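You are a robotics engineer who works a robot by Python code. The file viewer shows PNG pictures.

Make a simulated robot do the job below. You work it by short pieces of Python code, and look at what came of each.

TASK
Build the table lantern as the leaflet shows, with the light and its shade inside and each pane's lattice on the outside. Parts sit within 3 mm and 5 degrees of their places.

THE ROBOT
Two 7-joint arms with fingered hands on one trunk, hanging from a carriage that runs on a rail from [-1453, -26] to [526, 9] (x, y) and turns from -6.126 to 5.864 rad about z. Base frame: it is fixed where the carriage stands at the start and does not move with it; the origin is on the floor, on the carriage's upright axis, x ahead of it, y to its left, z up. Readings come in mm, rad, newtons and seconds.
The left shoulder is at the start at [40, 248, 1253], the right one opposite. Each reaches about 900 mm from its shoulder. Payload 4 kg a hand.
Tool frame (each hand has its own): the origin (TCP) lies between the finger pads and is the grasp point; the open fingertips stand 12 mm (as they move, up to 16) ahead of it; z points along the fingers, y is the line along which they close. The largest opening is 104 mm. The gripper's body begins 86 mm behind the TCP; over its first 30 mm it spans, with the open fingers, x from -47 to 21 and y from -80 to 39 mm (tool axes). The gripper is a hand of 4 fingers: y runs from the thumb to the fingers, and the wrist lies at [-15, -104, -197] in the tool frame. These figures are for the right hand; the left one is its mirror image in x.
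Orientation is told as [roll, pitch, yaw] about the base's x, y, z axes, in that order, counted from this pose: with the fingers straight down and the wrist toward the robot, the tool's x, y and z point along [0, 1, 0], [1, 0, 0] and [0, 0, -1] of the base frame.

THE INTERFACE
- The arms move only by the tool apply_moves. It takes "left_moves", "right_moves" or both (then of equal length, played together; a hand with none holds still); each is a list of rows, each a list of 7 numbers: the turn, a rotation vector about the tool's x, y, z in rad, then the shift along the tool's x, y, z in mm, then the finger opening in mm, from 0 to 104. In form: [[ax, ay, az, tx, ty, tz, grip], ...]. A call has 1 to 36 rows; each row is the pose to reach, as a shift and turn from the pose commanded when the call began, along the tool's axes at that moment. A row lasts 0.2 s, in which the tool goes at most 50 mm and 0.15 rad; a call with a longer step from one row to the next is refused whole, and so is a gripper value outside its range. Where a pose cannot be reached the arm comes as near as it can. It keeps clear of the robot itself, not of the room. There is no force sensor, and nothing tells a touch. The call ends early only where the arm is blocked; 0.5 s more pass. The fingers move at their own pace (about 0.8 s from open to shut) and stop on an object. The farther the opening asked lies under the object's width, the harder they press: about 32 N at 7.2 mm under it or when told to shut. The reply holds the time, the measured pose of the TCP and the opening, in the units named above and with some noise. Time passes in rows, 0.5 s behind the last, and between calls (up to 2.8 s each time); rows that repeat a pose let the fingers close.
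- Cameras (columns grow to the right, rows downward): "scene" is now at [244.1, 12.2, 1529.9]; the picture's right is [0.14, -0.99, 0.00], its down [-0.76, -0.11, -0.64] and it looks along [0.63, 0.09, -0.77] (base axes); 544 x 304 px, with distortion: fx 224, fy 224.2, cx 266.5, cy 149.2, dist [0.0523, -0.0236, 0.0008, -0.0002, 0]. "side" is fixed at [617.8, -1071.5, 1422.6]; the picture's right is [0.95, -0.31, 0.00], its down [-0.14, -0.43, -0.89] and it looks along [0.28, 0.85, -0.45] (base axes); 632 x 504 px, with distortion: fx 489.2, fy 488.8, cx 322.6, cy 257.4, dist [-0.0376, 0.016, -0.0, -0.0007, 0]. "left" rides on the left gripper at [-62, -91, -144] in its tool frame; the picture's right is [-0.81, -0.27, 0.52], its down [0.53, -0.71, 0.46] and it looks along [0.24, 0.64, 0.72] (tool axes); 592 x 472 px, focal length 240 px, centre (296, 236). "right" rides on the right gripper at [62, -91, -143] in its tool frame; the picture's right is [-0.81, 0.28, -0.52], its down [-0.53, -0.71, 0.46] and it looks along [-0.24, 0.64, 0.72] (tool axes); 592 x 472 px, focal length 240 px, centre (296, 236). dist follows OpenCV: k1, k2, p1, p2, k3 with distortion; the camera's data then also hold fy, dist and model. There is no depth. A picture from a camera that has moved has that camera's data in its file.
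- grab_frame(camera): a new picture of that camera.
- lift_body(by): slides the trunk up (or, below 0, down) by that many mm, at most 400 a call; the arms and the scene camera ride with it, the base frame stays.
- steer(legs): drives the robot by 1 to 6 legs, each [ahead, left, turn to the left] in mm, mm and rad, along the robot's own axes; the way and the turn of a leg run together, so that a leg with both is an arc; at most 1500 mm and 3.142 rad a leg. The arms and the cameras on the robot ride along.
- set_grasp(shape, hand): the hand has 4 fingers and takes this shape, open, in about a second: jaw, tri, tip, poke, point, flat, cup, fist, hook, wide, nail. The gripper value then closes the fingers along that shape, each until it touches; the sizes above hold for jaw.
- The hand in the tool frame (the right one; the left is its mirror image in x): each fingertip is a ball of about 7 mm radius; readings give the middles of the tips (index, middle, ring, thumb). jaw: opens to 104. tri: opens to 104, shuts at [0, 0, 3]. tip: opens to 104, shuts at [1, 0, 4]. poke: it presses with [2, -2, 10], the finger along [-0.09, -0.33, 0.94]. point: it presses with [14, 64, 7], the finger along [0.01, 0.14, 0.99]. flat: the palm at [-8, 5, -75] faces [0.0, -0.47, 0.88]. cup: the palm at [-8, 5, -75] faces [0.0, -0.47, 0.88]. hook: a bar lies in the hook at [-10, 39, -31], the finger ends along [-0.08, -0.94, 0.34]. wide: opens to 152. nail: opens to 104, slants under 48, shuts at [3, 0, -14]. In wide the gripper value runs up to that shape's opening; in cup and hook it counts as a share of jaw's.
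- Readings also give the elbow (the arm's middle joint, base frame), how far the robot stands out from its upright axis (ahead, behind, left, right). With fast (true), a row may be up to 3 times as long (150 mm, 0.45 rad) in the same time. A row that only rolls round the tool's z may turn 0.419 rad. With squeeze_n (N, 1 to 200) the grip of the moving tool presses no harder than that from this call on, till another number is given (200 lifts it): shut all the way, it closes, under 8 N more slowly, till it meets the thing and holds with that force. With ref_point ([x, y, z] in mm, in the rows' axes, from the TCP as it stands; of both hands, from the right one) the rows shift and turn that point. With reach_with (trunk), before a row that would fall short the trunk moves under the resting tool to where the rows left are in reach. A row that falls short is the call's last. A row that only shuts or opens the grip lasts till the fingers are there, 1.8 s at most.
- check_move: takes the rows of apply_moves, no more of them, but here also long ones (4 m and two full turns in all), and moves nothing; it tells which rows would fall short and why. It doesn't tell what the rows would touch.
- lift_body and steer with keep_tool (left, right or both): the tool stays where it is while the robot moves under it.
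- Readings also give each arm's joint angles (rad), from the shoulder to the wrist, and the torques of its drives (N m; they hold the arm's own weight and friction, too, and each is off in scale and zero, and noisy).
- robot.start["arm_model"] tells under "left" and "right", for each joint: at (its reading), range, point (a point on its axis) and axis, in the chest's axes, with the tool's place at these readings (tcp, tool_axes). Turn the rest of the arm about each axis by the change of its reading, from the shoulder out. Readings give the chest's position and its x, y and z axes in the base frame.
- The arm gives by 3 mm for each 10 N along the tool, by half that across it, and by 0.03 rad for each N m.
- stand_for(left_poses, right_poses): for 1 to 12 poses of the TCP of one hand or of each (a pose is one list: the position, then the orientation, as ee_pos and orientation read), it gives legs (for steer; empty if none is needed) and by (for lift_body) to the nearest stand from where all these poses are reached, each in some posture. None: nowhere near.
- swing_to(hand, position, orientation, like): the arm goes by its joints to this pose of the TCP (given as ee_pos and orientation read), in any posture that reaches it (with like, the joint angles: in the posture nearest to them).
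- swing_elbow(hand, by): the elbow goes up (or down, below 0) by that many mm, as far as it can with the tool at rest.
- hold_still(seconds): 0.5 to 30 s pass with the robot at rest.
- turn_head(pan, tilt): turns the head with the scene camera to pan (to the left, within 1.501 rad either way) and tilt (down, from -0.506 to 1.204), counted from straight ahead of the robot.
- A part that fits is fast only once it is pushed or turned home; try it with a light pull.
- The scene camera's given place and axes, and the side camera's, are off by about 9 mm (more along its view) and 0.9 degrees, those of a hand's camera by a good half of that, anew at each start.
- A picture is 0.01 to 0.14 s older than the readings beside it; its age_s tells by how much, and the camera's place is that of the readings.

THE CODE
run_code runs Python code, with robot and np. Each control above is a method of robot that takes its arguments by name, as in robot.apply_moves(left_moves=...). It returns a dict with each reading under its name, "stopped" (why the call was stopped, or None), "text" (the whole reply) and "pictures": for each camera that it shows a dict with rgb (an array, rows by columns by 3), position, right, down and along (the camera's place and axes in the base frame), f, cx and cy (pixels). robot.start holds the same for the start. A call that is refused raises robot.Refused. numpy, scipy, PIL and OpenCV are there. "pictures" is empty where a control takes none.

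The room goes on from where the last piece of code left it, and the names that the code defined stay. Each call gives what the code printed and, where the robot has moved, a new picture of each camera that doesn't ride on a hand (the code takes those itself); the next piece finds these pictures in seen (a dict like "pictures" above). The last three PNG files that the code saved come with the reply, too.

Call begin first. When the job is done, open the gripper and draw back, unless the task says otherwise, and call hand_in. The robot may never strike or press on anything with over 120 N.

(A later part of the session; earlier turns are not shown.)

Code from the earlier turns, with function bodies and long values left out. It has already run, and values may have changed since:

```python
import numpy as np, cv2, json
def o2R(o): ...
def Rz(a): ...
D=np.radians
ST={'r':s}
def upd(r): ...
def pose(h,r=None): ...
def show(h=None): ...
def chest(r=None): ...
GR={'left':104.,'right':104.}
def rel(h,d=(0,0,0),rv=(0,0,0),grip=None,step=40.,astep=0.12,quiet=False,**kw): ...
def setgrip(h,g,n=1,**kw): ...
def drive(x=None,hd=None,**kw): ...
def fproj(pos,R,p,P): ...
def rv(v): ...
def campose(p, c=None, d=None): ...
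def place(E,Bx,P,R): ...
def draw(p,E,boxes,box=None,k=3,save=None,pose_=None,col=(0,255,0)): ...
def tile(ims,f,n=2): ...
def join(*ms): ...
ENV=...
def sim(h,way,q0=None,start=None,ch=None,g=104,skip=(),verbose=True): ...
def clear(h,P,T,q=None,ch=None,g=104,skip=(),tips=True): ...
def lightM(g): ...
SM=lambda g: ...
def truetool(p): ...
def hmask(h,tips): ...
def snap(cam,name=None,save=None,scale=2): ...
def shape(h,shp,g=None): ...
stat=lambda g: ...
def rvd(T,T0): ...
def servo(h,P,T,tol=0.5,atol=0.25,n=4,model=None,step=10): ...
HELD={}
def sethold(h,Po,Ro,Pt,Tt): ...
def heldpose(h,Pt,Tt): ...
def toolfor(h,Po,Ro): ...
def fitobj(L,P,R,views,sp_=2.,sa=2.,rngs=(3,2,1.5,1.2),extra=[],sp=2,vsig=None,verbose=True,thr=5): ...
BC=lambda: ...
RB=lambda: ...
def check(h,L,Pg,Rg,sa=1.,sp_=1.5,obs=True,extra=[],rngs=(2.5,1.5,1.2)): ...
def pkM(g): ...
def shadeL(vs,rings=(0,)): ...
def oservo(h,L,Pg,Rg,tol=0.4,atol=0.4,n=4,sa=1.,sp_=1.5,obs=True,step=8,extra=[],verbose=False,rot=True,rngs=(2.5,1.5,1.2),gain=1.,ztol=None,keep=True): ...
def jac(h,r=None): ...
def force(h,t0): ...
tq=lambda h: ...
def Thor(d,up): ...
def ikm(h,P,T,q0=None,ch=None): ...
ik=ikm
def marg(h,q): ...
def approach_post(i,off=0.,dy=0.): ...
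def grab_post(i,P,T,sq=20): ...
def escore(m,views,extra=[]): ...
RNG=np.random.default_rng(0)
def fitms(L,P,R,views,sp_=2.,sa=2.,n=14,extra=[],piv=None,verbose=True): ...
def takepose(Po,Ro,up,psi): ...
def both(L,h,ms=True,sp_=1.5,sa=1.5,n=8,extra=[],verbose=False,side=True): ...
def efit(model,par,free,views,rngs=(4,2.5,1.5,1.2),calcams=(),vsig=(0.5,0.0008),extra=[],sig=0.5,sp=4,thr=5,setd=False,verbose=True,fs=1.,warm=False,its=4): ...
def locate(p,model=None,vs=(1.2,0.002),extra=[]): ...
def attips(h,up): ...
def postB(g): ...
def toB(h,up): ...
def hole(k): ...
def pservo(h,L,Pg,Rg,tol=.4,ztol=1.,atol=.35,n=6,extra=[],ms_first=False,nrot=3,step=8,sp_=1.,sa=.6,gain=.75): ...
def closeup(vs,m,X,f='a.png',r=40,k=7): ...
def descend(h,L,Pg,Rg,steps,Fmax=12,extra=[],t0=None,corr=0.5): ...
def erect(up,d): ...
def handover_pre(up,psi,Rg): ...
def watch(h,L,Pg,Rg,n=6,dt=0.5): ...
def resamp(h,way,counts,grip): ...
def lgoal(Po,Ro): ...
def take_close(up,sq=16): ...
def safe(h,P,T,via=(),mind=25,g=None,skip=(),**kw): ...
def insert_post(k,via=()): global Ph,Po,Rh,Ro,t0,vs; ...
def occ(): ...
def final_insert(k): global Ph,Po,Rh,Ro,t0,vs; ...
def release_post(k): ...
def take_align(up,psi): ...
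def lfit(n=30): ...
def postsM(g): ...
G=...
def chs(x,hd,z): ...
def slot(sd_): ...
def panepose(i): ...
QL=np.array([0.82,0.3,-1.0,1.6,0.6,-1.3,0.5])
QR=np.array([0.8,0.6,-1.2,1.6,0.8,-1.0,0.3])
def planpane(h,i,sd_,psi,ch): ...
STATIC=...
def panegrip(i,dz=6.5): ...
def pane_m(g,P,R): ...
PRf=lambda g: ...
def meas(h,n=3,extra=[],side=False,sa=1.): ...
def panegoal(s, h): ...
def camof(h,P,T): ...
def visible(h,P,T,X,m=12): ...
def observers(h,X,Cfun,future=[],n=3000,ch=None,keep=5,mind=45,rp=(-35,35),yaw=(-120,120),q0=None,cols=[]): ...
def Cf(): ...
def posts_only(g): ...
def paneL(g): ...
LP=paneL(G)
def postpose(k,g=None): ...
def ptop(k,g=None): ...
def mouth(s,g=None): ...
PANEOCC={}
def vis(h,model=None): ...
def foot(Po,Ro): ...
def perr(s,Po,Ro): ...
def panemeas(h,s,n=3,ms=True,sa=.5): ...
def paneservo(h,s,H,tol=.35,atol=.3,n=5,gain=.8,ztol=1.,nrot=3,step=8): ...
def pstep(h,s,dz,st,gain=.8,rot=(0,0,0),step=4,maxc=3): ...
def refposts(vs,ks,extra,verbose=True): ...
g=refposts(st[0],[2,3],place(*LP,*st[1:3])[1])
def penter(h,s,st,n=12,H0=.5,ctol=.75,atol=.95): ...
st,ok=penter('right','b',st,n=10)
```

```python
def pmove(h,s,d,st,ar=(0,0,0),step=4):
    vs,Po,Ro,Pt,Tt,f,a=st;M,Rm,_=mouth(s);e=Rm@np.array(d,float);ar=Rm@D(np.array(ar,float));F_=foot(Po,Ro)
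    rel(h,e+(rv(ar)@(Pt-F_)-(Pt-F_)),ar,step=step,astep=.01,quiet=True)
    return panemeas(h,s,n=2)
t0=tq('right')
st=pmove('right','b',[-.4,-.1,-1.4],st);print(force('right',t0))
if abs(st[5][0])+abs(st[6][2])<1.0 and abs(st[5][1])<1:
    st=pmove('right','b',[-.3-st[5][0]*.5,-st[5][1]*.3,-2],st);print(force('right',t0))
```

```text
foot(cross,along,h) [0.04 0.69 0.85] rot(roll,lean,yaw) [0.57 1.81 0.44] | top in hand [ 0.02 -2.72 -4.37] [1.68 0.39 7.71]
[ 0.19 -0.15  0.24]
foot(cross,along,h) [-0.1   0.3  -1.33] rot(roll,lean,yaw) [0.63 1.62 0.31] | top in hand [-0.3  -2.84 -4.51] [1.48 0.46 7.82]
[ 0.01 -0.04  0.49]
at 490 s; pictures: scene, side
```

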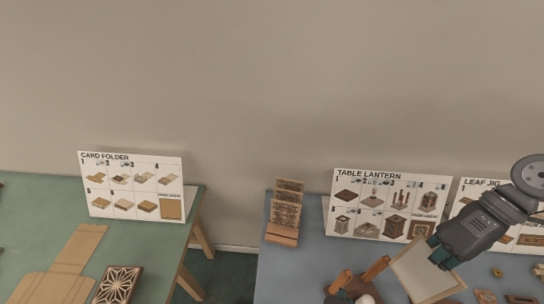

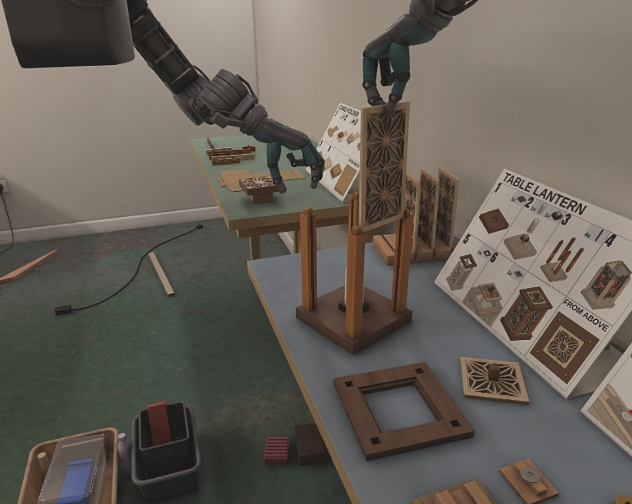

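```python
def pdown(h,s,dz,st,rot=(.5,.5,.5),gain=.6,t0=None,step=None):
    vs,Po,Ro,Pt,Tt,f,a=st;M,Rm,_=mouth(s);Xc=foot(Po,Ro)+Ro[:,2]*max(0,-f[2]);ec=Rm.T@(Xc-M)
    ar=-Rm@D(np.clip(a*np.array(rot),-.7,.7));z=rv(ar)@Ro[:,2]
    e=Rm@np.array([np.clip(-ec[0]*gain,-2,2),np.clip(-ec[1]*gain,-2,2),0])-z*dz
    rel(h,e+(rv(ar)@(Pt-Xc)-(Pt-Xc)),ar,step=step or max(2.5,dz/4),astep=.01,quiet=True)
    print('mouth err was',ec[:2],end=' ');st=panemeas(h,s,n=2,sa=.35);F=force(h,t0);print('    F',F.round(1));return st,F
for dz in[5,8,12,15]:
    st,F=pdown('right','b',dz,st,t0=t0)
    if F[2]>5 or HELD['right'][0][2]<-5.8: break
g=refposts(st[0],[2,3],place(*LP,*st[1:3])[1])
```

```text
mouth err was [-0.06  0.29] foot(cross,along,h) [-0.07 -0.11 -6.24] rot(roll,lean,yaw) [ 0.41  1.2  -0.26] | top in hand [-0.13 -2.88 -4.42] [1.54 0.38 7.87]
    F [0.1 0.2 0.1]
mouth err was [ 0.06 -0.15] foot(cross,along,h) [ -0.15   0.75 -13.78] rot(roll,lean,yaw) [ 0.16  0.47 -0.18] | top in hand [-0.18 -2.91 -4.42] [1.31 0.27 7.81]
    F [ 0.3 -0.2  0.2]
mouth err was [-0.04  0.71] foot(cross,along,h) [ -0.15   0.74 -25.54] rot(roll,lean,yaw) [0.05 0.51 0.2 ] | top in hand [-0.35 -2.85 -4.49] [1.86 0.34 7.96]
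    F [ 0.2 -0.3  0.2]
mouth err was [0.07 0.72] foot(cross,along,h) [ -0.38   0.54 -40.3 ] rot(roll,lean,yaw) [ 0.31 -0.13  0.73] | top in hand [-0.48 -2.37 -3.99] [1.17 0.58 7.42]
    F [ 0.  -0.  -0.3]
post tops moved {2: array([-0.03, -0.2 ]), 3: array([ 0.29, -1.12])} [0.20852875756446415, 0.14698767584326028, 0.17733053820063086]
at 495 s; pictures: scene, side
```

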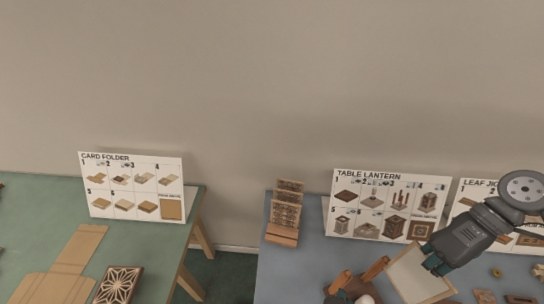

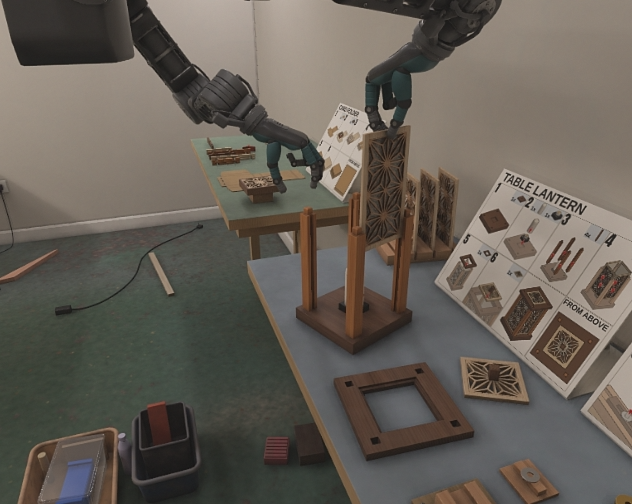

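```python
for dz in[20,22,25,25,25,22,14]:
    st,F=pdown('right','b',dz,st,t0=t0)
    if F[2]>5 or HELD['right'][0][2]<-5.8: break
g=refposts(st[0],[2,3],place(*LP,*st[1:3])[1])
draw(st[0][1],*join(place(*LP,*st[1:3]),stat(G)),box=(250,60,530,370),k=3,save='a.png');
```

```text
mouth err was [-0.46  0.32] foot(cross,along,h) [ -0.09   0.23 -61.32] rot(roll,lean,yaw) [0.38 0.2  0.23] | top in hand [-0.51 -2.44 -4.18] [1.99 0.84 7.44]
    F [0.3 0.1 0. ]
mouth err was [ 0.12 -0.17] foot(cross,along,h) [ -0.22  -0.09 -83.6 ] rot(roll,lean,yaw) [0.06 0.32 0.15] | top in hand [-0.51 -2.47 -4.3 ] [1.97 0.98 7.5 ]
    F [ 0.4  0.8 -0.8]
mouth err was [ 0.25 -0.17] foot(cross,along,h) [  -0.04   -0.12 -107.33] rot(roll,lean,yaw) [-0.13  0.   -0.36] | top in hand [-0.3  -2.68 -4.47] [1.67 0.74 7.54]
    F [ 0.5  0.5 -0.4]
mouth err was [-0.04  0.12] foot(cross,along,h) [  -0.14   -0.13 -133.3 ] rot(roll,lean,yaw) [-0.03  0.21 -0.1 ] | top in hand [-0.32 -2.75 -4.66] [1.96 0.83 7.83]
    F [ 0.6  0.8 -0.5]
mouth err was [ 0.36 -0.06] foot(cross,along,h) [  -0.18   -0.15 -158.68] rot(roll,lean,yaw) [-0.01 -0.35 -0.32] | top in hand [-0.54 -3.13 -4.91] [1.23 0.85 7.99]
    F [ 0.7  1.3 -0.9]
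mouth err was [-1.14 -0.12] foot(cross,along,h) [   0.      0.08 -179.38] rot(roll,lean,yaw) [ 0.15 -0.15 -0.22] | top in hand [-0.55 -3.03 -4.73] [1.51 0.97 7.89]
    F [ 0.7  1.1 -0.7]
mouth err was [-0.46 -0.39]   WARN locate right [0.2500726829268914] [482] [ 0.99 -0.24 -0.82]
foot(cross,along,h) [   0.12    0.79 -194.13] rot(roll,lean,yaw) [ 0.03  0.21 -0.17] | top in hand [-0.31 -2.89 -4.8 ] [2.01 0.87 7.85]
    F [ 1.   1.2 -0.9]
post tops moved {2: array([-0.27,  0.79]), 3: array([-0.68,  1.49])} [0.14782584241013724, 0.1344128265279293, 0.17175116983837924]
at 504 s; pictures: scene, side, a.png
```

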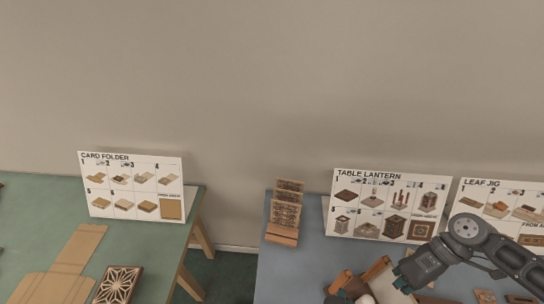

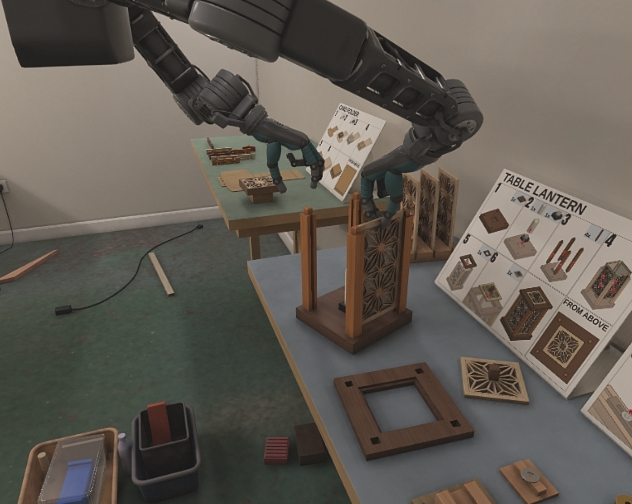

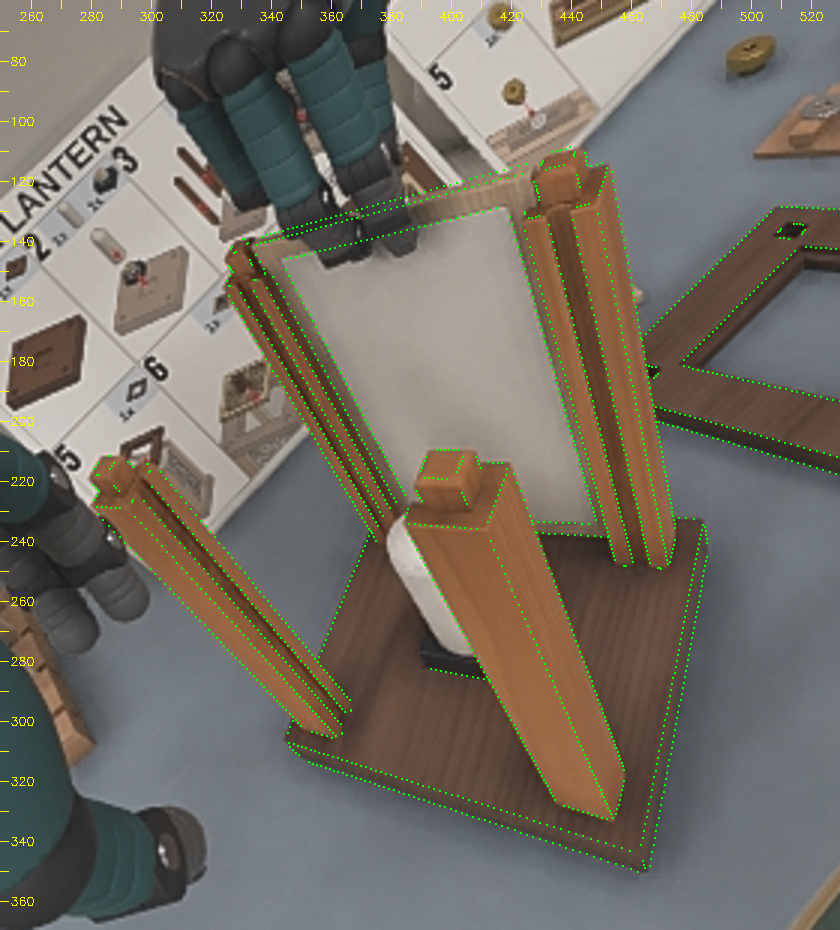

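```python
t1=tq('right')
for dz in[7,4,2,1.5]:
    st,F=pdown('right','b',dz,st,t0=t1,rot=(0,0,0))
    if F[2]>2.0: break
```

```text
mouth err was [0.83 0.7 ] foot(cross,along,h) [   0.28    0.61 -200.64] rot(roll,lean,yaw) [ 0.04 -0.07 -0.19] | top in hand [-0.34 -2.54 -4.16] [1.68 0.92 7.86]
    F [ 0.   0.2 -0.6]
mouth err was [0.03 0.46] foot(cross,along,h) [   0.28   -0.03 -205.8 ] rot(roll,lean,yaw) [-0.1  -0.08 -0.32] | top in hand [-0.16 -2.55 -4.13] [1.62 0.77 7.98]
    F [-0.2  0.4 -0.3]
mouth err was [0.   0.32]   WARN locate right [0.22346484453752652] [500] [ 0.84  0.08 -1.06]
foot(cross,along,h) [   0.28    0.19 -207.08] rot(roll,lean,yaw) [ 0.03 -0.08 -0.29] | top in hand [-0.23 -2.61 -4.33] [1.63 0.91 7.95]
    F [-0.5  0.1  1.7]
mouth err was [-0.    0.07]   WARN locate right [0.237665017848033] [502] [ 0.65  0.71 -1.1 ]
foot(cross,along,h) [   0.26    0.13 -207.13] rot(roll,lean,yaw) [ 0.03  0.04 -0.27] | top in hand [-0.17 -2.56 -4.63] [1.74 0.93 7.93]
    F [-0.8 -0.3  4.4]
at 507 s; pictures: scene, side
```

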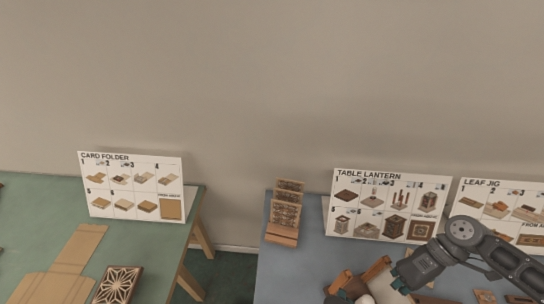

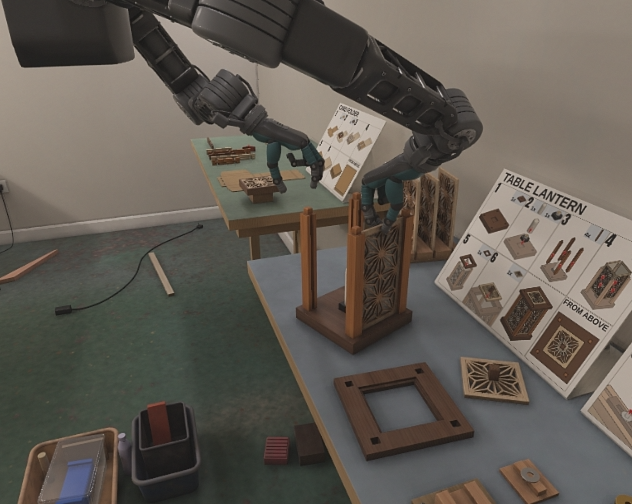

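```python
rel('right',[0,0,1.],quiet=True)
setgrip('right',12);setgrip('right',24)
rel('right',[0,0,70],step=15)
PANEOCC.clear()
INS={'b':st[1:3]}
def insM(g): return join(*[place(*paneL(g),*v) for v in INS.values()])
STATIC.append(insM)
vs=[vis('right')[0],vis('left')[0],snap('side')]
Po,Ro=fitobj(LP,*INS['b'],vs,sp_=1,sa=.5,extra=occ());print(perr('b',Po,Ro));INS['b']=(Po,Ro)
g=refposts(vs,[1,2,3,4],insM(G)[1])
ENV['paneb']=place(*LP,Po,Ro)[1][0]
tile([draw(v,*stat(G),box=b,k=3) for v,b in zip(vs[:2],[(100,170,400,470),(250,60,530,370)])],'a.png',2)
```

```text
right open 11.9 tips [[9.3, 12.2, 4.7], [-8.6, 12.7, 2.8], [-24.7, -7.0, -56.4], [-0.7, -14.0, 3.1]]
right open 23.1 tips [[9.0, 18.7, 4.1], [-9.0, 19.2, 4.3], [-24.7, -7.0, -56.4], [0.2, -20.0, 3.0]]
right at [ 970.4 -332.4 1157.7] err [-0.5 -0.4  2.6] [ 0.    0.   -0.11] open 23.2 t 510.9
x=0.02(0.23) y=-0.14(0.12) z=0.17(0.11) a=0.03(0.07) b=0.01(0.12) c=0.01(0.14)
n [134 234  65] med [0.07 0.15 0.24]
(array([   0.26,    0.16, -206.97]), array([ 0.03,  0.  , -0.26]))
post tops moved {1: array([-0.43, -0.13]), 2: array([ 0.2 , -0.25]), 3: array([-0.26,  0.03]), 4: array([-0.31, -0.17])} [0.14485002755495785, 0.11834435710376054, 0.18566783315511048]
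at 511 s; pictures: scene, side, a.png
```

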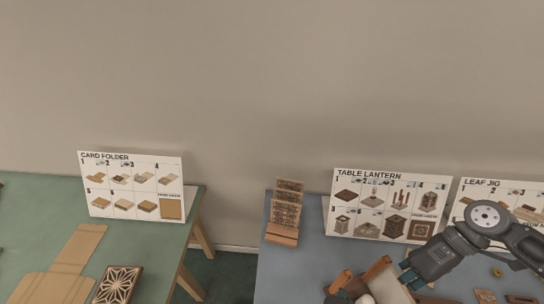

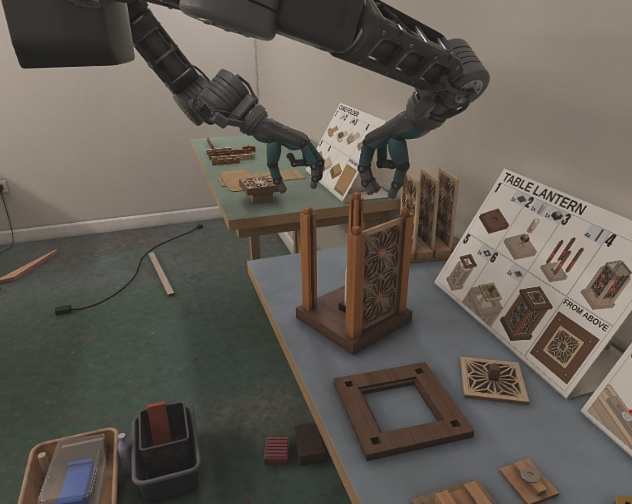

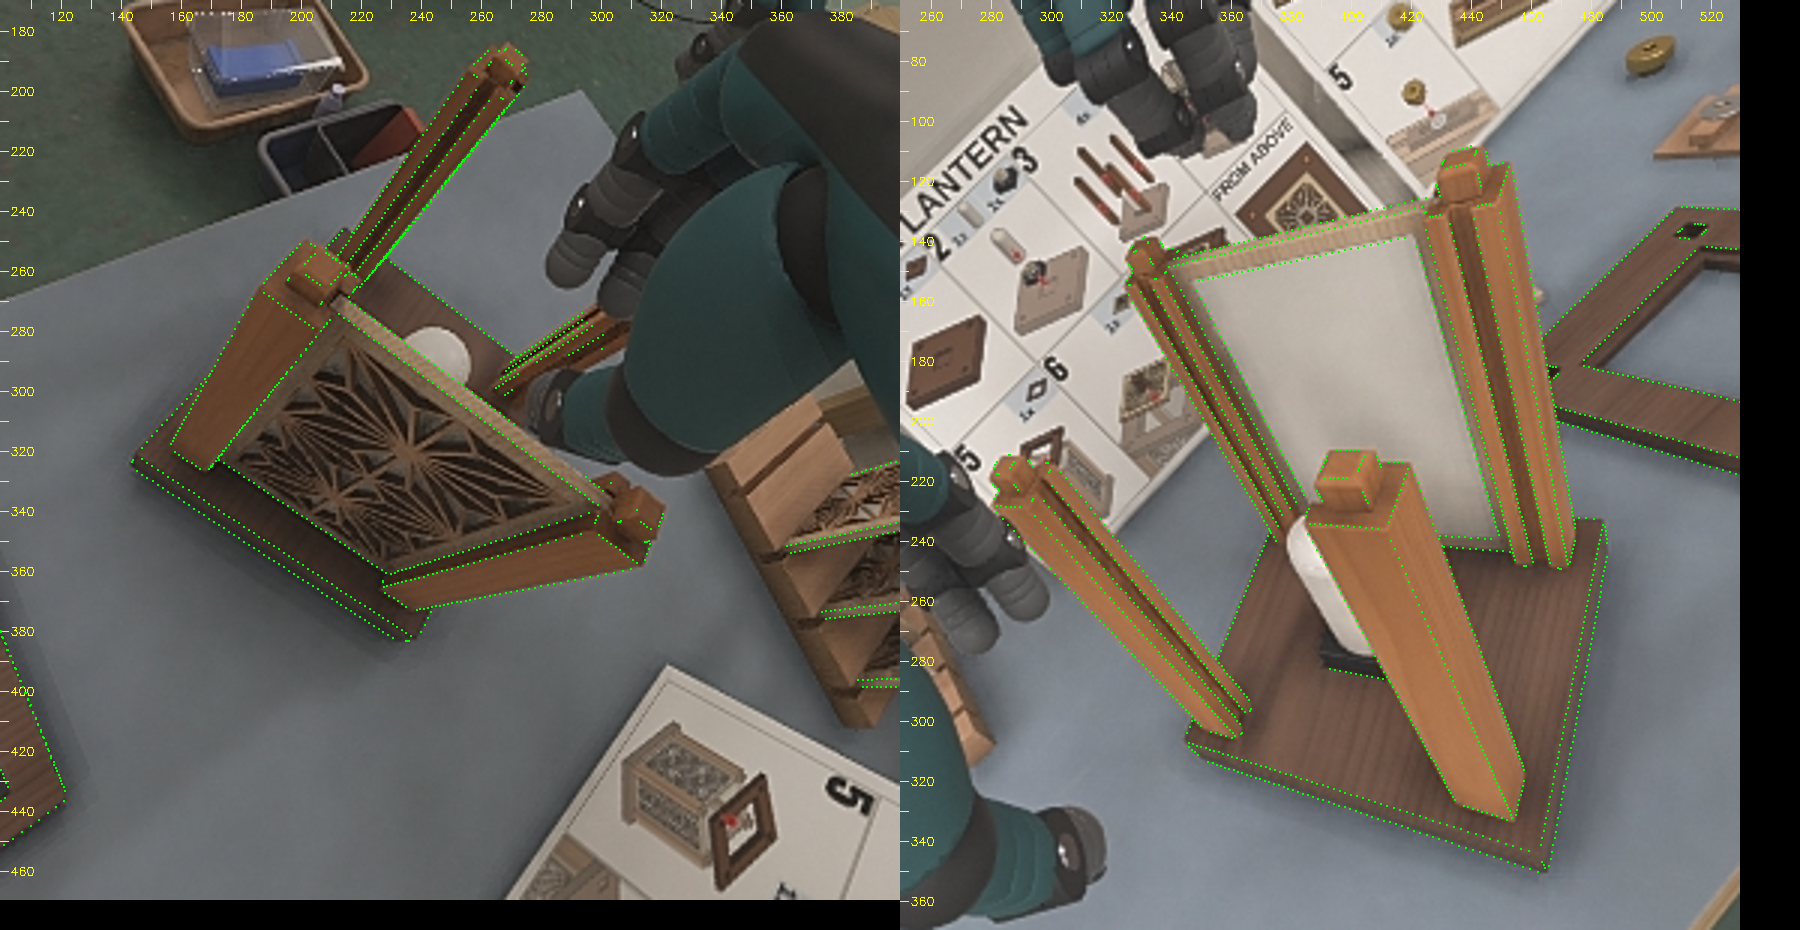

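```python
show()
for hd in(-.5,-.6,-.7):
    ch=chs(503,hd,1500)
    for i,s,psi in[(1,'d',-156.7),(1,'d',-163.7),(1,'d',-149.7),(2,'c',-66.7),(3,'a',23.3),(3,'a',30),(3,'a',16)]:
        print(hd,i,s,psi,planpane('left',i,s,psi,ch))
```

```text
left [869.2, -142.9, 1120.4] [ -1.09 -11.17 -21.6 ] open 47.3 q [0.572, 0.141, -1.433, 1.899, -0.157, -1.429, 1.143] elb [722.9, 275.8, 1236.2]
right [970.4, -332.4, 1157.7] [ -0.92  -1.49 121.12] open 23.2 q [1.285, 1.115, -1.6, 1.468, 2.145, -1.422, -1.894] elb [713.8, -514.3, 1458.8]
t 510.9 robot [503.0, 9.5, 0.014] chest [504.5, 7.9, 1509.8]
-0.5 1 d -156.7 [0, (0.81, 6), 0, (0.68, 6), 0, (0.56, 6), 0, (0.45, 6), 0, (0.51, 2)]
-0.5 1 d -163.7 [0, (0.81, 6), 0, (0.68, 6), 0, (0.55, 6), 0, (0.43, 6), 0, (0.42, 2)]
-0.5 1 d -149.7 [0, (0.81, 6), 0, (0.68, 6), 0, (0.56, 6), 0, (0.46, 6), 0, (0.58, 2)]
-0.5 2 c -66.7 [0, (0.88, 6), 0, (0.75, 6), 0, (0.48, 6), 0, (0.45, 4), 0, (0.65, 4)]
-0.5 3 a 23.3 [0, (0.91, 2), 0, (0.85, 6), 0, (0.45, 6), 0, (0.21, 2), 0, (0.2, 2)]
-0.5 3 a 30 [0, (0.91, 2), 0, (0.85, 6), 0, (0.45, 6), 0, (0.17, 2), 0, (0.16, 2)]
-0.5 3 a 16 [0, (0.91, 2), 0, (0.85, 6), 0, (0.32, 6), 0, (0.26, 2), 0, (0.24, 2)]
-0.6 1 d -156.7 [0, (0.81, 6), 0, (0.68, 6), 0, (0.59, 6), 0, (0.46, 6), 0, (0.69, 6)]
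-0.6 1 d -163.7 [0, (0.81, 6), 0, (0.68, 6), 0, (0.58, 6), 0, (0.45, 6), 0, (0.66, 6)]
-0.6 1 d -149.7 [0, (0.81, 6), 0, (0.68, 6), 0, (0.59, 6), 0, (0.47, 6), 0, (0.71, 6)]
-0.6 2 c -66.7 [0, (0.88, 6), 0, (0.76, 6), 0, (0.43, 4), 0, (0.36, 4), 0, (0.56, 4)]
-0.6 3 a 23.3 [0, (0.95, 6), 0, (0.82, 6), 0, (0.3, 6), 0, (0.31, 2), 0, (0.3, 2)]
-0.6 3 a 30 [0, (0.95, 6), 0, (0.82, 6), 0, (0.35, 6), 0, (0.28, 2), 0, (0.27, 2)]
-0.6 3 a 16 [0, (0.95, 6), 0, (0.82, 6), 0, (0.43, 6), 0, (0.35, 2), 0, (0.33, 2)]
-0.7 1 d -156.7 [0, (0.79, 4), 0, (0.69, 4), 0, (0.53, 4), 0, (0.47, 6), 0, (0.71, 6)]
-0.7 1 d -163.7 [0, (0.79, 4), 0, (0.69, 4), 0, (0.55, 4), 0, (0.46, 6), 0, (0.69, 6)]
-0.7 1 d -149.7 [0, (0.79, 4), 0, (0.69, 4), 0, (0.51, 4), 0, (0.47, 6), 0, (0.73, 6)]
-0.7 2 c -66.7 [0, (0.87, 6), 0, (0.76, 6), 0, (0.34, 4), 0, (0.27, 4), 0, (0.48, 4)]
-0.7 3 a 23.3 [0, (0.93, 6), 0, (0.81, 6), 0, (0.33, 6), 0, (0.4, 6), 0, (0.37, 7)]
-0.7 3 a 30 [0, (0.93, 6), 0, (0.81, 6), 0, (0.39, 6), 0, (0.38, 6), 0, (0.31, 7)]
-0.7 3 a 16 [0, (0.93, 6), 0, (0.81, 6), 0, (0.27, 6), 0, (0.44, 6), 0, (0.43, 6)]
at 511 s; pictures: none, as the robot has not moved
```

```python
ch=chs(503,-.6,1500)
def futures(h,s,psi,ch,q0):
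    M=mouth(s)[0];T=o2R(D([0,0,psi]));out=[];Pp,_=panepose(1);T0=o2R(D([0,0,-7]))
    q,_=ik(h,Pp,T0,q0,ch);e,w,q=sim(h,[([1080,-100,1340],o2R(D([0,0,(psi-7)/2])))],q0=q,start=(Pp,T0),ch=ch,verbose=False)
    st_=(np.array([1080,-100,1340.]),o2R(D([0,0,(psi-7)/2])))
    for z in(250,120,-5):
        P=M+[0,0,z];e,w,q=sim(h,[(P,T)],q0=q,start=st_,ch=ch,verbose=False);st_=(P,T);out.append((P,T,q))
    return out
def obsfor(s,psi,cam0,spread,ch,n=12000,keep=8):
    M,Rm,_=mouth(s);X=[M+Rm[:,1]*y+[0,0,z] for y in(-78,0,78) for z in(-100,0,60)]
    col=[(M+[0,0,130],Rm,np.array([15,60,130.]))]
    return observers('right',X,lambda:np.array(cam0)+RNG.uniform(-1,1,3)*spread,futures('left',s,psi,ch,QL),n=n,keep=keep,rp=(-45,45),mind=40,ch=ch,q0=QR,cols=col)
od=obsfor('d',-160,[830,-420,1240],[70,70,60],ch)
oc=obsfor('c',-70,[770,-370,1240],[70,70,60],ch)
oa=obsfor('a',20,[800,-530,1240],[70,70,60],ch)
```

```text
0 P [ 959. -438. 1142.] o [-1.  2. 45.] cam [ 851. -454. 1287.] (66.9, 'post3', 'hand0') 78 (0.81, 6)
1 P [1013. -421. 1129.] o [-1. -3. 44.] cam [ 897. -445. 1266.] (73.7, 'post2', 'hand0') 69 (0.65, 2)
2 P [ 851. -419. 1143.] o [ 3.  6. 15.] cam [ 764. -386. 1299.] (50.5, 'post3', 'hand0') 112 (0.76, 4)
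3 P [ 938. -463. 1142.] o [ 8. -1. 12.] cam [ 836. -444. 1291.] (88.6, 'post3', 'hand0') 140 (1.0, 6)
4 P [ 906. -470. 1167.] o [ 1. -9. 15.] cam [ 780. -443. 1295.] (96.6, 'post3', 'hand0') 150 (0.92, 4)
5 P [ 990. -405. 1141.] o [ 7. -3. 15.] cam [ 881. -388. 1285.] (61.9, 'post3', 'hand3') 74 (0.85, 2)
6 P [ 998. -438. 1144.] o [-5. -6. 54.] cam [ 876. -478. 1272.] (92.4, 'paneb', 'hand0') 76 (0.72, 2)
7 P [ 955. -436. 1105.] o [10.  1. 37.] cam [ 861. -459. 1259.] (58.8, 'post3', 'hand0') 91 (0.78, 2)
298 candidates
0 P [ 827. -413. 1146.] o [ 4.  2. -5.] cam [ 746. -353. 1297.] (68.0, 'post3', 'hand0') 131 (0.54, 4)
1 P [ 870. -419. 1159.] o [-0. -6. 25.] cam [ 747. -406. 1291.] (54.0, 'post3', 'hand0') 122 (0.75, 4)
2 P [ 863. -409. 1159.] o [-3. -5. 32.] cam [ 739. -406. 1291.] (51.7, 'post3', 'hand0') 108 (0.75, 4)
3 P [ 808. -396. 1147.] o [ 7.  0. 32.] cam [ 707. -407. 1298.] (74.8, 'post3', 'hand2') 112 (0.7, 4)
4 P [ 840. -384. 1148.] o [ 7. -1. 23.] cam [ 736. -380. 1297.] (48.5, 'post3', 'hand1') 103 (0.69, 4)
5 P [ 858. -431. 1151.] o [-5.  3. 42.] cam [ 746. -431. 1293.] (57.8, 'post3', 'hand0') 116 (0.84, 4)
6 P [ 883. -443. 1142.] o [ 9. -1. 11.] cam [ 784. -423. 1293.] (59.3, 'post3', 'hand0') 154 (0.91, 4)
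7 P [ 832. -387. 1154.] o [-4. -8.  3.] cam [ 717. -321. 1278.] (60.6, 'post3', 'hand0') 107 (0.41, 4)
325 candidates
0 P [ 902. -498. 1126.] o [-4. -1. 61.] cam [ 793. -545. 1263.] (96.8, 'post3', 'hand0') 72 (0.76, 6)
1 P [ 897. -490. 1149.] o [ 5.  1. 63.] cam [ 813. -547. 1299.] (95.2, 'post3', 'hand0') 72 (0.59, 6)
2 P [ 863. -490. 1079.] o [-1. -6. 61.] cam [ 755. -553. 1210.] (82.4, 'post3', 'hand6') 65 (0.79, 6)
3 P [ 904. -466. 1115.] o [ 7.  1. 59.] cam [ 819. -519. 1266.] (64.0, 'post3', 'hand0') 62 (0.67, 6)
4 P [ 889. -489. 1147.] o [ 7. -1. 63.] cam [ 806. -553. 1295.] (94.8, 'post3', 'hand0') 68 (0.57, 6)
5 P [ 933. -475. 1070.] o [-8. -1. 86.] cam [ 845. -565. 1201.] (54.5, 'post3', 'hand6') 41 (0.32, 4)
6 P [ 904. -511. 1167.] o [-3. -6. 59.] cam [ 789. -566. 1296.] (122.0, 'post3', 'hand0') 84 (0.66, 6)
7 P [ 878. -495. 1131.] o [ 0. -9. 63.] cam [ 772. -570. 1259.] (98.6, 'post3', 'hand0') 60 (0.65, 6)
599 candidates
at 511 s; pictures: none, as the robot has not moved
```

```python
safe('right',[1000,-300,1280],o2R(D([0,0,72])),via=[([970,-332,1250],None)],skip=('paneb',),mind=20)
safe('left',[850,280,1260],o2R(D([0,0,25])),via=[([860,-120,1230],None)])
print(ST['r']['left_joint angles'],ST['r']['right_joint angles'])
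drive(hd=-.6);show()
```

```text
right at [ 999.4 -298.2 1281. ] err [ 0.6 -1.8 -1. ] [-0.04  0.07 -0.14] open 23.2 t 513.4
Traceback (most recent call last):
  File "code121", line 2, in <module>
    safe('left',[850,280,1260],o2R(D([0,0,25])),via=[([860,-120,1230],None)])
    ~~~~^^^^^^^^^^^^^^^^^^^^^^^^^^^^^^^^^^^^^^^^^^^^^^^^^^^^^^^^^^^^^^^^^^^^^
  File "code74", line 7, in safe
    if 'every row is in reach' not in txt: raise Exception('NOT moved '+txt)
                                           ^^^^^^^^^^^^^^^^^^^^^^^^^^^^^^^^^
Exception: NOT moved left hand would fall short: row 5, 6, 7 (row 5: joint 4 at its end (1 is at the shoulder); short by 58.0 mm and 0.122 rad; the last pose is in reach with the trunk moved by -250.0 mm; with reach_with the robot looks for a place from which the rows are in reach)
left fingertips at the last pose, as now bent (base frame): [[881.0, 288.0, 1257.0], [874.0, 303.0, 1257.0], [832.0, 302.0, 1317.0], [820.0, 268.0, 1257.0]]
at 513 s; pictures: scene, side
```

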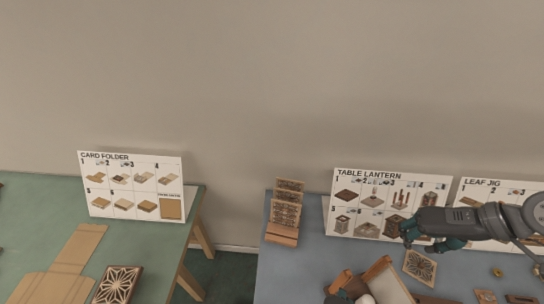

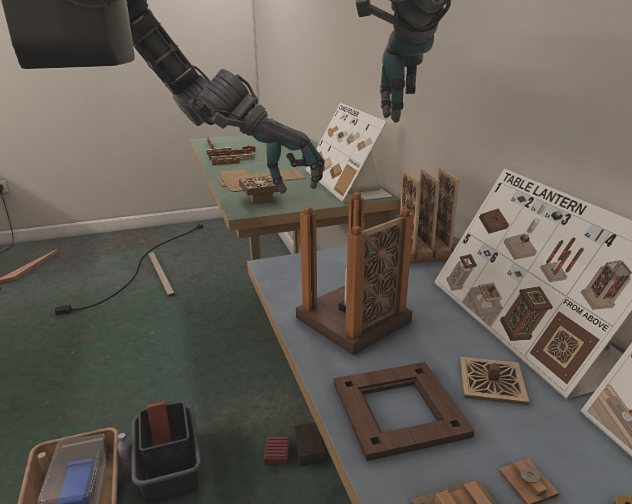

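```python
safe('left',[1000,300,1240],o2R(D([0,0,25])),via=[([870,-110,1210],None),([980,50,1230],o2R(D([0,0,-5])))])
print(ST['r']['left_joint angles'],ST['r']['right_joint angles'])
for hd in(-.15,-.3,-.45,-.6):
    c,C=chest();R_=Rz(hd-ST['r']['robot x, y, heading'][2])
    print(hd,[clear(h,c+R_@(pose(h)[0]-c),R_@pose(h)[1],ST['r'][h+'_joint angles'],(c,R_@C),GR[h]) for h in('left','right')])
```

```text
left at [ 997.7  301.7 1242.3] err [ 2.3 -1.7 -2.3] [ 0.29  0.2  -0.32] open 47.3 t 516.9
[0.433, 0.892, -0.496, 2.204, 0.457, -1.7, 1.126] [1.487, 1.326, -1.557, 1.815, 2.03, -1.065, -0.904]
-0.15 [(241.0, 'rack', 'hand0'), (162.7, 'post3', 'hand0')]
-0.3 [(183.8, 'rack', 'hand0'), (168.3, 'post3', 'hand0')]
-0.45 [(161.1, 'rack', 'hand1'), (205.7, 'post3', 'hand0')]
-0.6 [(158.1, 'rack', 'hand1'), (264.1, 'post3', 'hand0')]
at 517 s; pictures: scene, side
```

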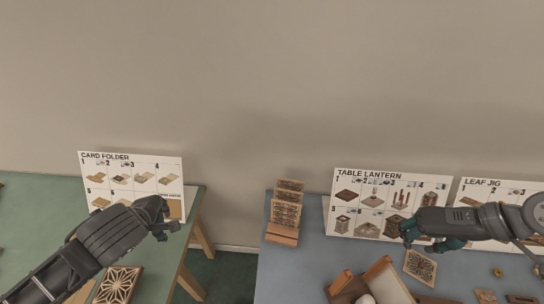

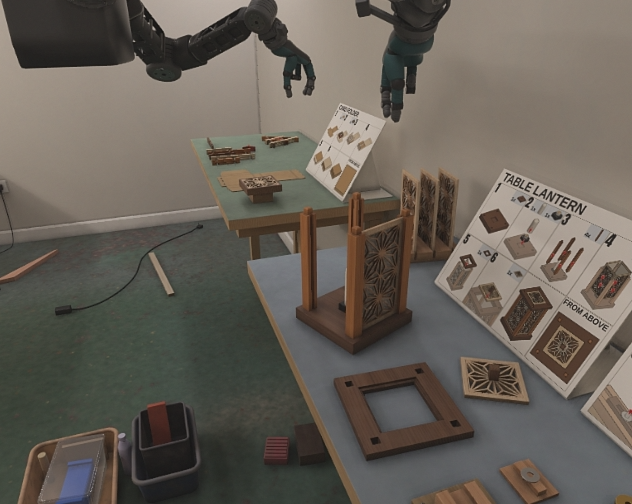

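```python
show()
upd(robot.swing_elbow(hand='left',by=120));show()
drive(hd=-.6);show()
```

```text
left [997.7, 301.7, 1242.3] [-0.34 -0.06 25.32] open 47.3 q [0.433, 0.892, -0.496, 2.204, 0.457, -1.7, 1.126] elb [655.7, 503.4, 1325.8]
right [999.8, -299.9, 1281.4] [ 0.   -0.11 72.14] open 23.2 q [1.487, 1.326, -1.557, 1.815, 2.03, -1.065, -0.904] elb [657.7, -544.9, 1502.5]
t 516.9 robot [503.0, 9.5, 0.014] chest [504.7, 7.3, 1509.0]
left [997.9, 301.4, 1242.3] [-0.29 -0.11 25.32] open 47.3 q [1.093, 1.18, -1.269, 2.203, 0.698, -1.475, 1.466] elb [676.2, 548.1, 1448.1]
right [999.7, -299.6, 1281.0] [ 0.   -0.11 72.14] open 23.2 q [1.485, 1.325, -1.559, 1.815, 2.03, -1.061, -0.906] elb [660.2, -547.2, 1503.1]
t 518.6 robot [503.0, 9.5, 0.014] chest [503.4, 9.3, 1510.2]
[504.6, 10.5, -0.607]
left [1077.0, -39.7, 1241.3] [ -0.11  -0.17 -10.14] open 47.3 q [1.091, 1.18, -1.267, 2.203, 0.7, -1.475, 1.463] elb [958.4, 347.0, 1446.1]
right [728.7, -527.8, 1280.4] [-0.06 -0.17 36.61] open 23.2 q [1.484, 1.326, -1.559, 1.815, 2.03, -1.059, -0.908] elb [308.4, -532.3, 1501.9]
t 520.6 robot [504.6, 10.5, -0.607] chest [503.5, 9.3, 1510.2]
at 521 s; pictures: scene, side
```

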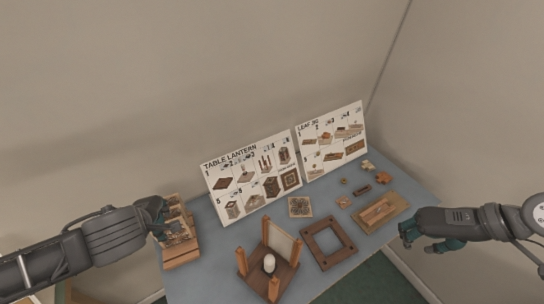

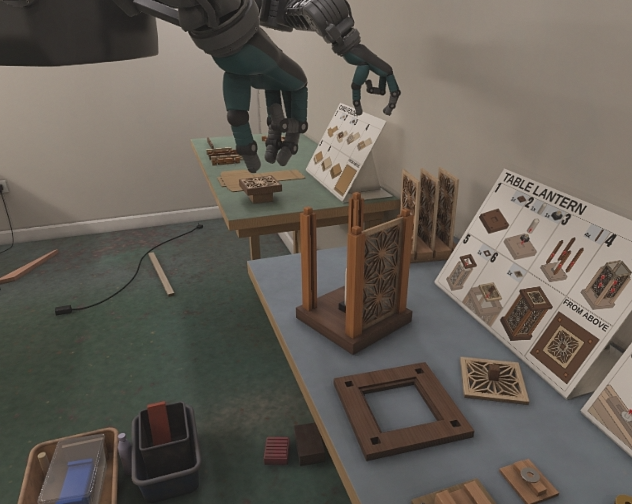

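```python
safe('right',od[7][0]+[0,0,25],od[7][1],via=[([900,-480,1200],None)],mind=40)
setgrip('left',22)
P,T=panegrip(1);safe('left',P+[0,0,45],T,skip=('rack',))
p,Pt,Tt=vis('left');pr,_,_=vis('right');print(p['inf']['d'],p['inf']['med'],p['inf']['score'],pr['inf']['d'],pr['inf']['med'],pr['inf']['score'])
draw(p,*stat(G),box=(0,0,592,472),k=2,save='a.png')
draw(pr,*stat(G),box=(0,0,592,472),k=2,save='b.png');
```

```text
right at [ 952.2 -435.2 1133.2] err [ 2.6  -0.71 -2.91] [-0.16 -0.18  0.  ] open 23.2 t 522.6
left open 20.9 tips [[-8.3, 18.3, 4.1], [9.6, 18.7, 3.9], [25.2, -7.6, -54.7], [0.6, -19.1, 2.4]]
left at [1197.3  -10.  1116.5] err [-1.74 -1.82 -0.2 ] [-0.38  0.17  0.18] open 21.0 t 525.8
  WARN locate left [0.2728966009371337] [168] [-1.49  1.23 -1.36]
[[-1.49  1.23 -1.36  0.    0.    0.  ]] [0.2728966009371337] 20.138294219970703 [[ 0.51  0.36 -0.8   0.    0.   -0.  ]] [0.12729313849418872] 24.848102569580078
at 526 s; pictures: scene, side, a.png, b.png
```

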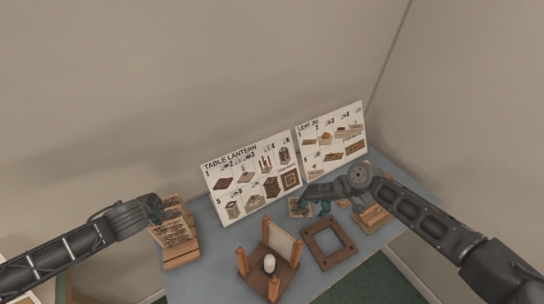

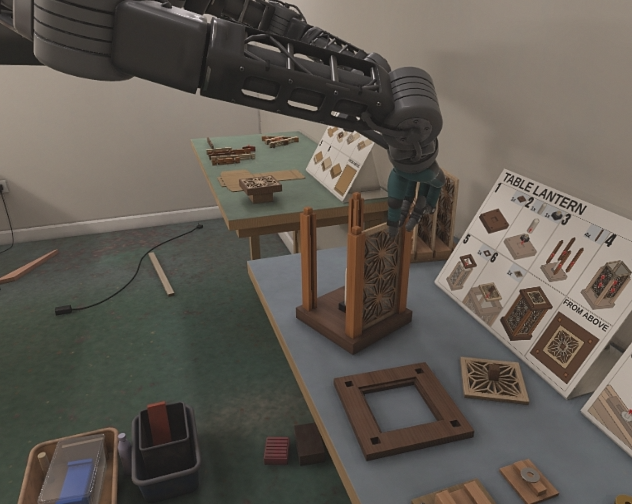

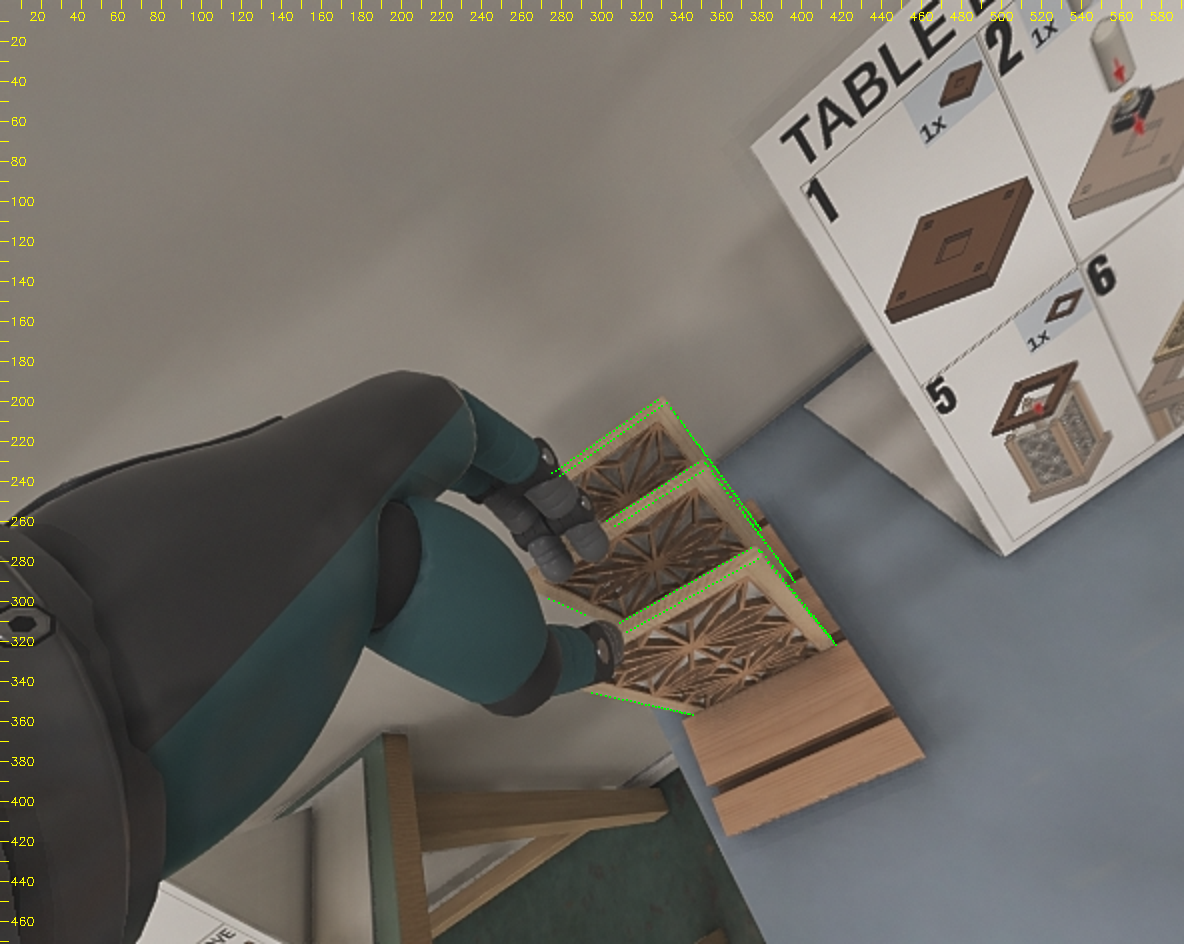

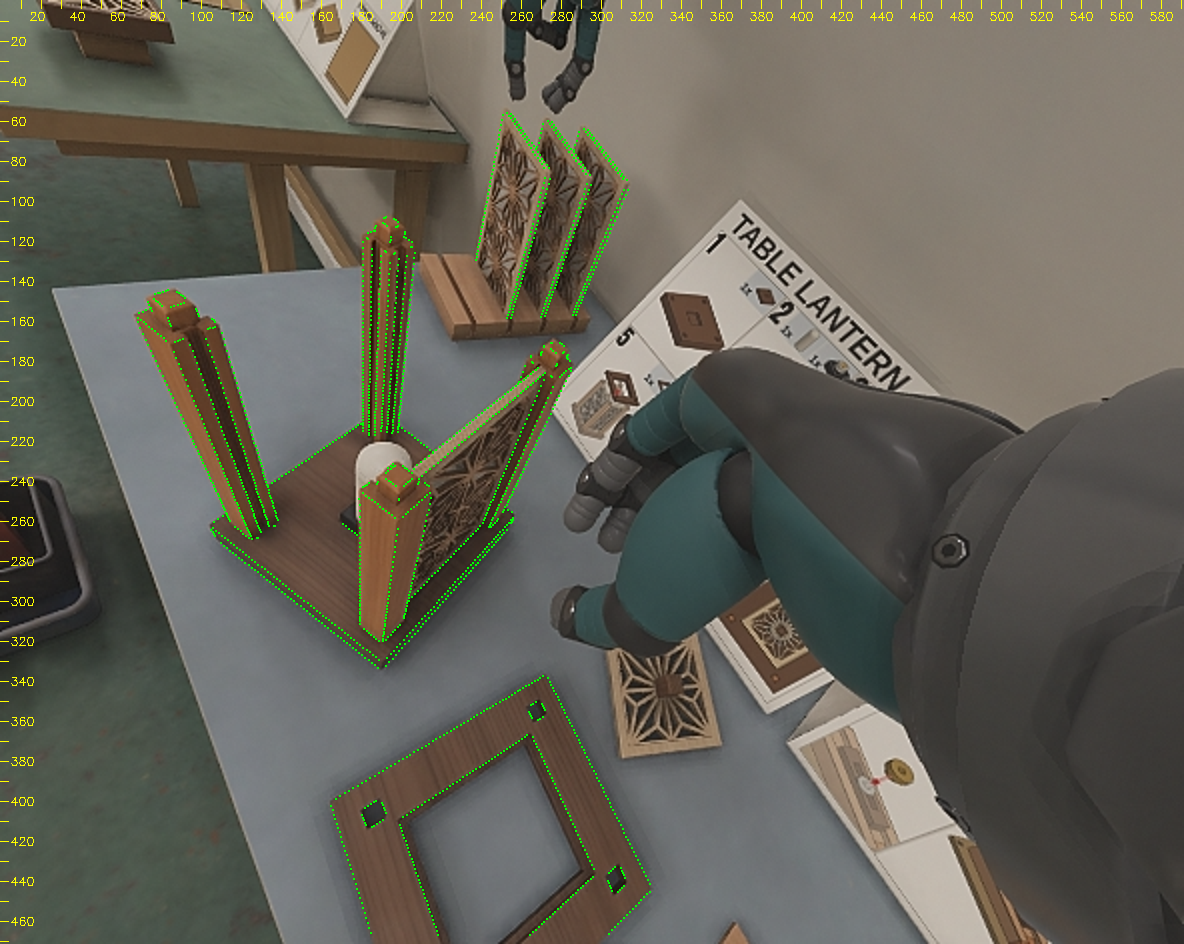

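```python
e=P-Pt;rel('left',e+[0,0,12],rvd(T,Tt),step=10)
p,Pt,Tt=servo('left',P+[0,0,12],T,tol=.8,n=1)
rel('left',P-Pt,step=5)
p,Pt,Tt=servo('left',P,T,tol=.7,n=3)
print(pose('left')[0]-P,ST['r']['left_fingertips'])
pr,_,_=vis('right')
ims=[]
for v,r,k in [(p,60,7),(pr,35,12)]:
    u=fproj(*campose(v),v,P);ims.append(draw(v,*stat(G),box=[u[0]-r,u[1]-r,u[0]+r,u[1]+r],k=k))
tile(ims,'a.png',2)
```

```text
left at [1194.5  -13.5 1083.7] err [2.04 0.2  0.1 ] [ 0.04 -0.19  0.22] open 21.0 t 527.1
  WARN locate left [0.32438462514197985] [182] [-0.27 -0.35 -0.47]
 servo [ 1.14  1.74 -0.08] [ 0.12 -0.11  0.19] [182] [0.32]
  WARN locate left [0.25124796184498416] [182] [-0.32 -0.44 -0.06]
 servo [ 0.46  1.23 -0.71] [ 0.07 -0.14 -0.32] [182] [0.25]
left at [1196.1  -12.2 1071.2] err [-0.34  0.93 -0.21] [0. 0. 0.] open 21.0 t 528.4
  WARN locate left [0.23173191268307125] [189] [ 0.09 -0.    0.53]
 servo [-0.5   0.23 -0.43] [ 0.04 -0.17 -0.28] [189] [0.23]
  WARN locate left [0.24168963964054146] [192] [-0.45 -0.25  0.72]
 servo [-1.48 -1.08  0.86] [0.19 0.27 0.14] [192] [0.24]
  WARN locate left [0.22358243373669567] [183] [ 0.23 -0.74 -0.57]
 servo [ 0.69  0.69 -0.21] [ 0.23  0.14 -0.02] [183] [0.22]
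[-1.56 -0.68  0.5 ] [[-8.3, 18.3, 4.1], [9.6, 18.7, 3.9], [25.2, -7.6, -54.7], [0.6, -19.1, 2.4]]
at 530 s; pictures: scene, side, a.png
```

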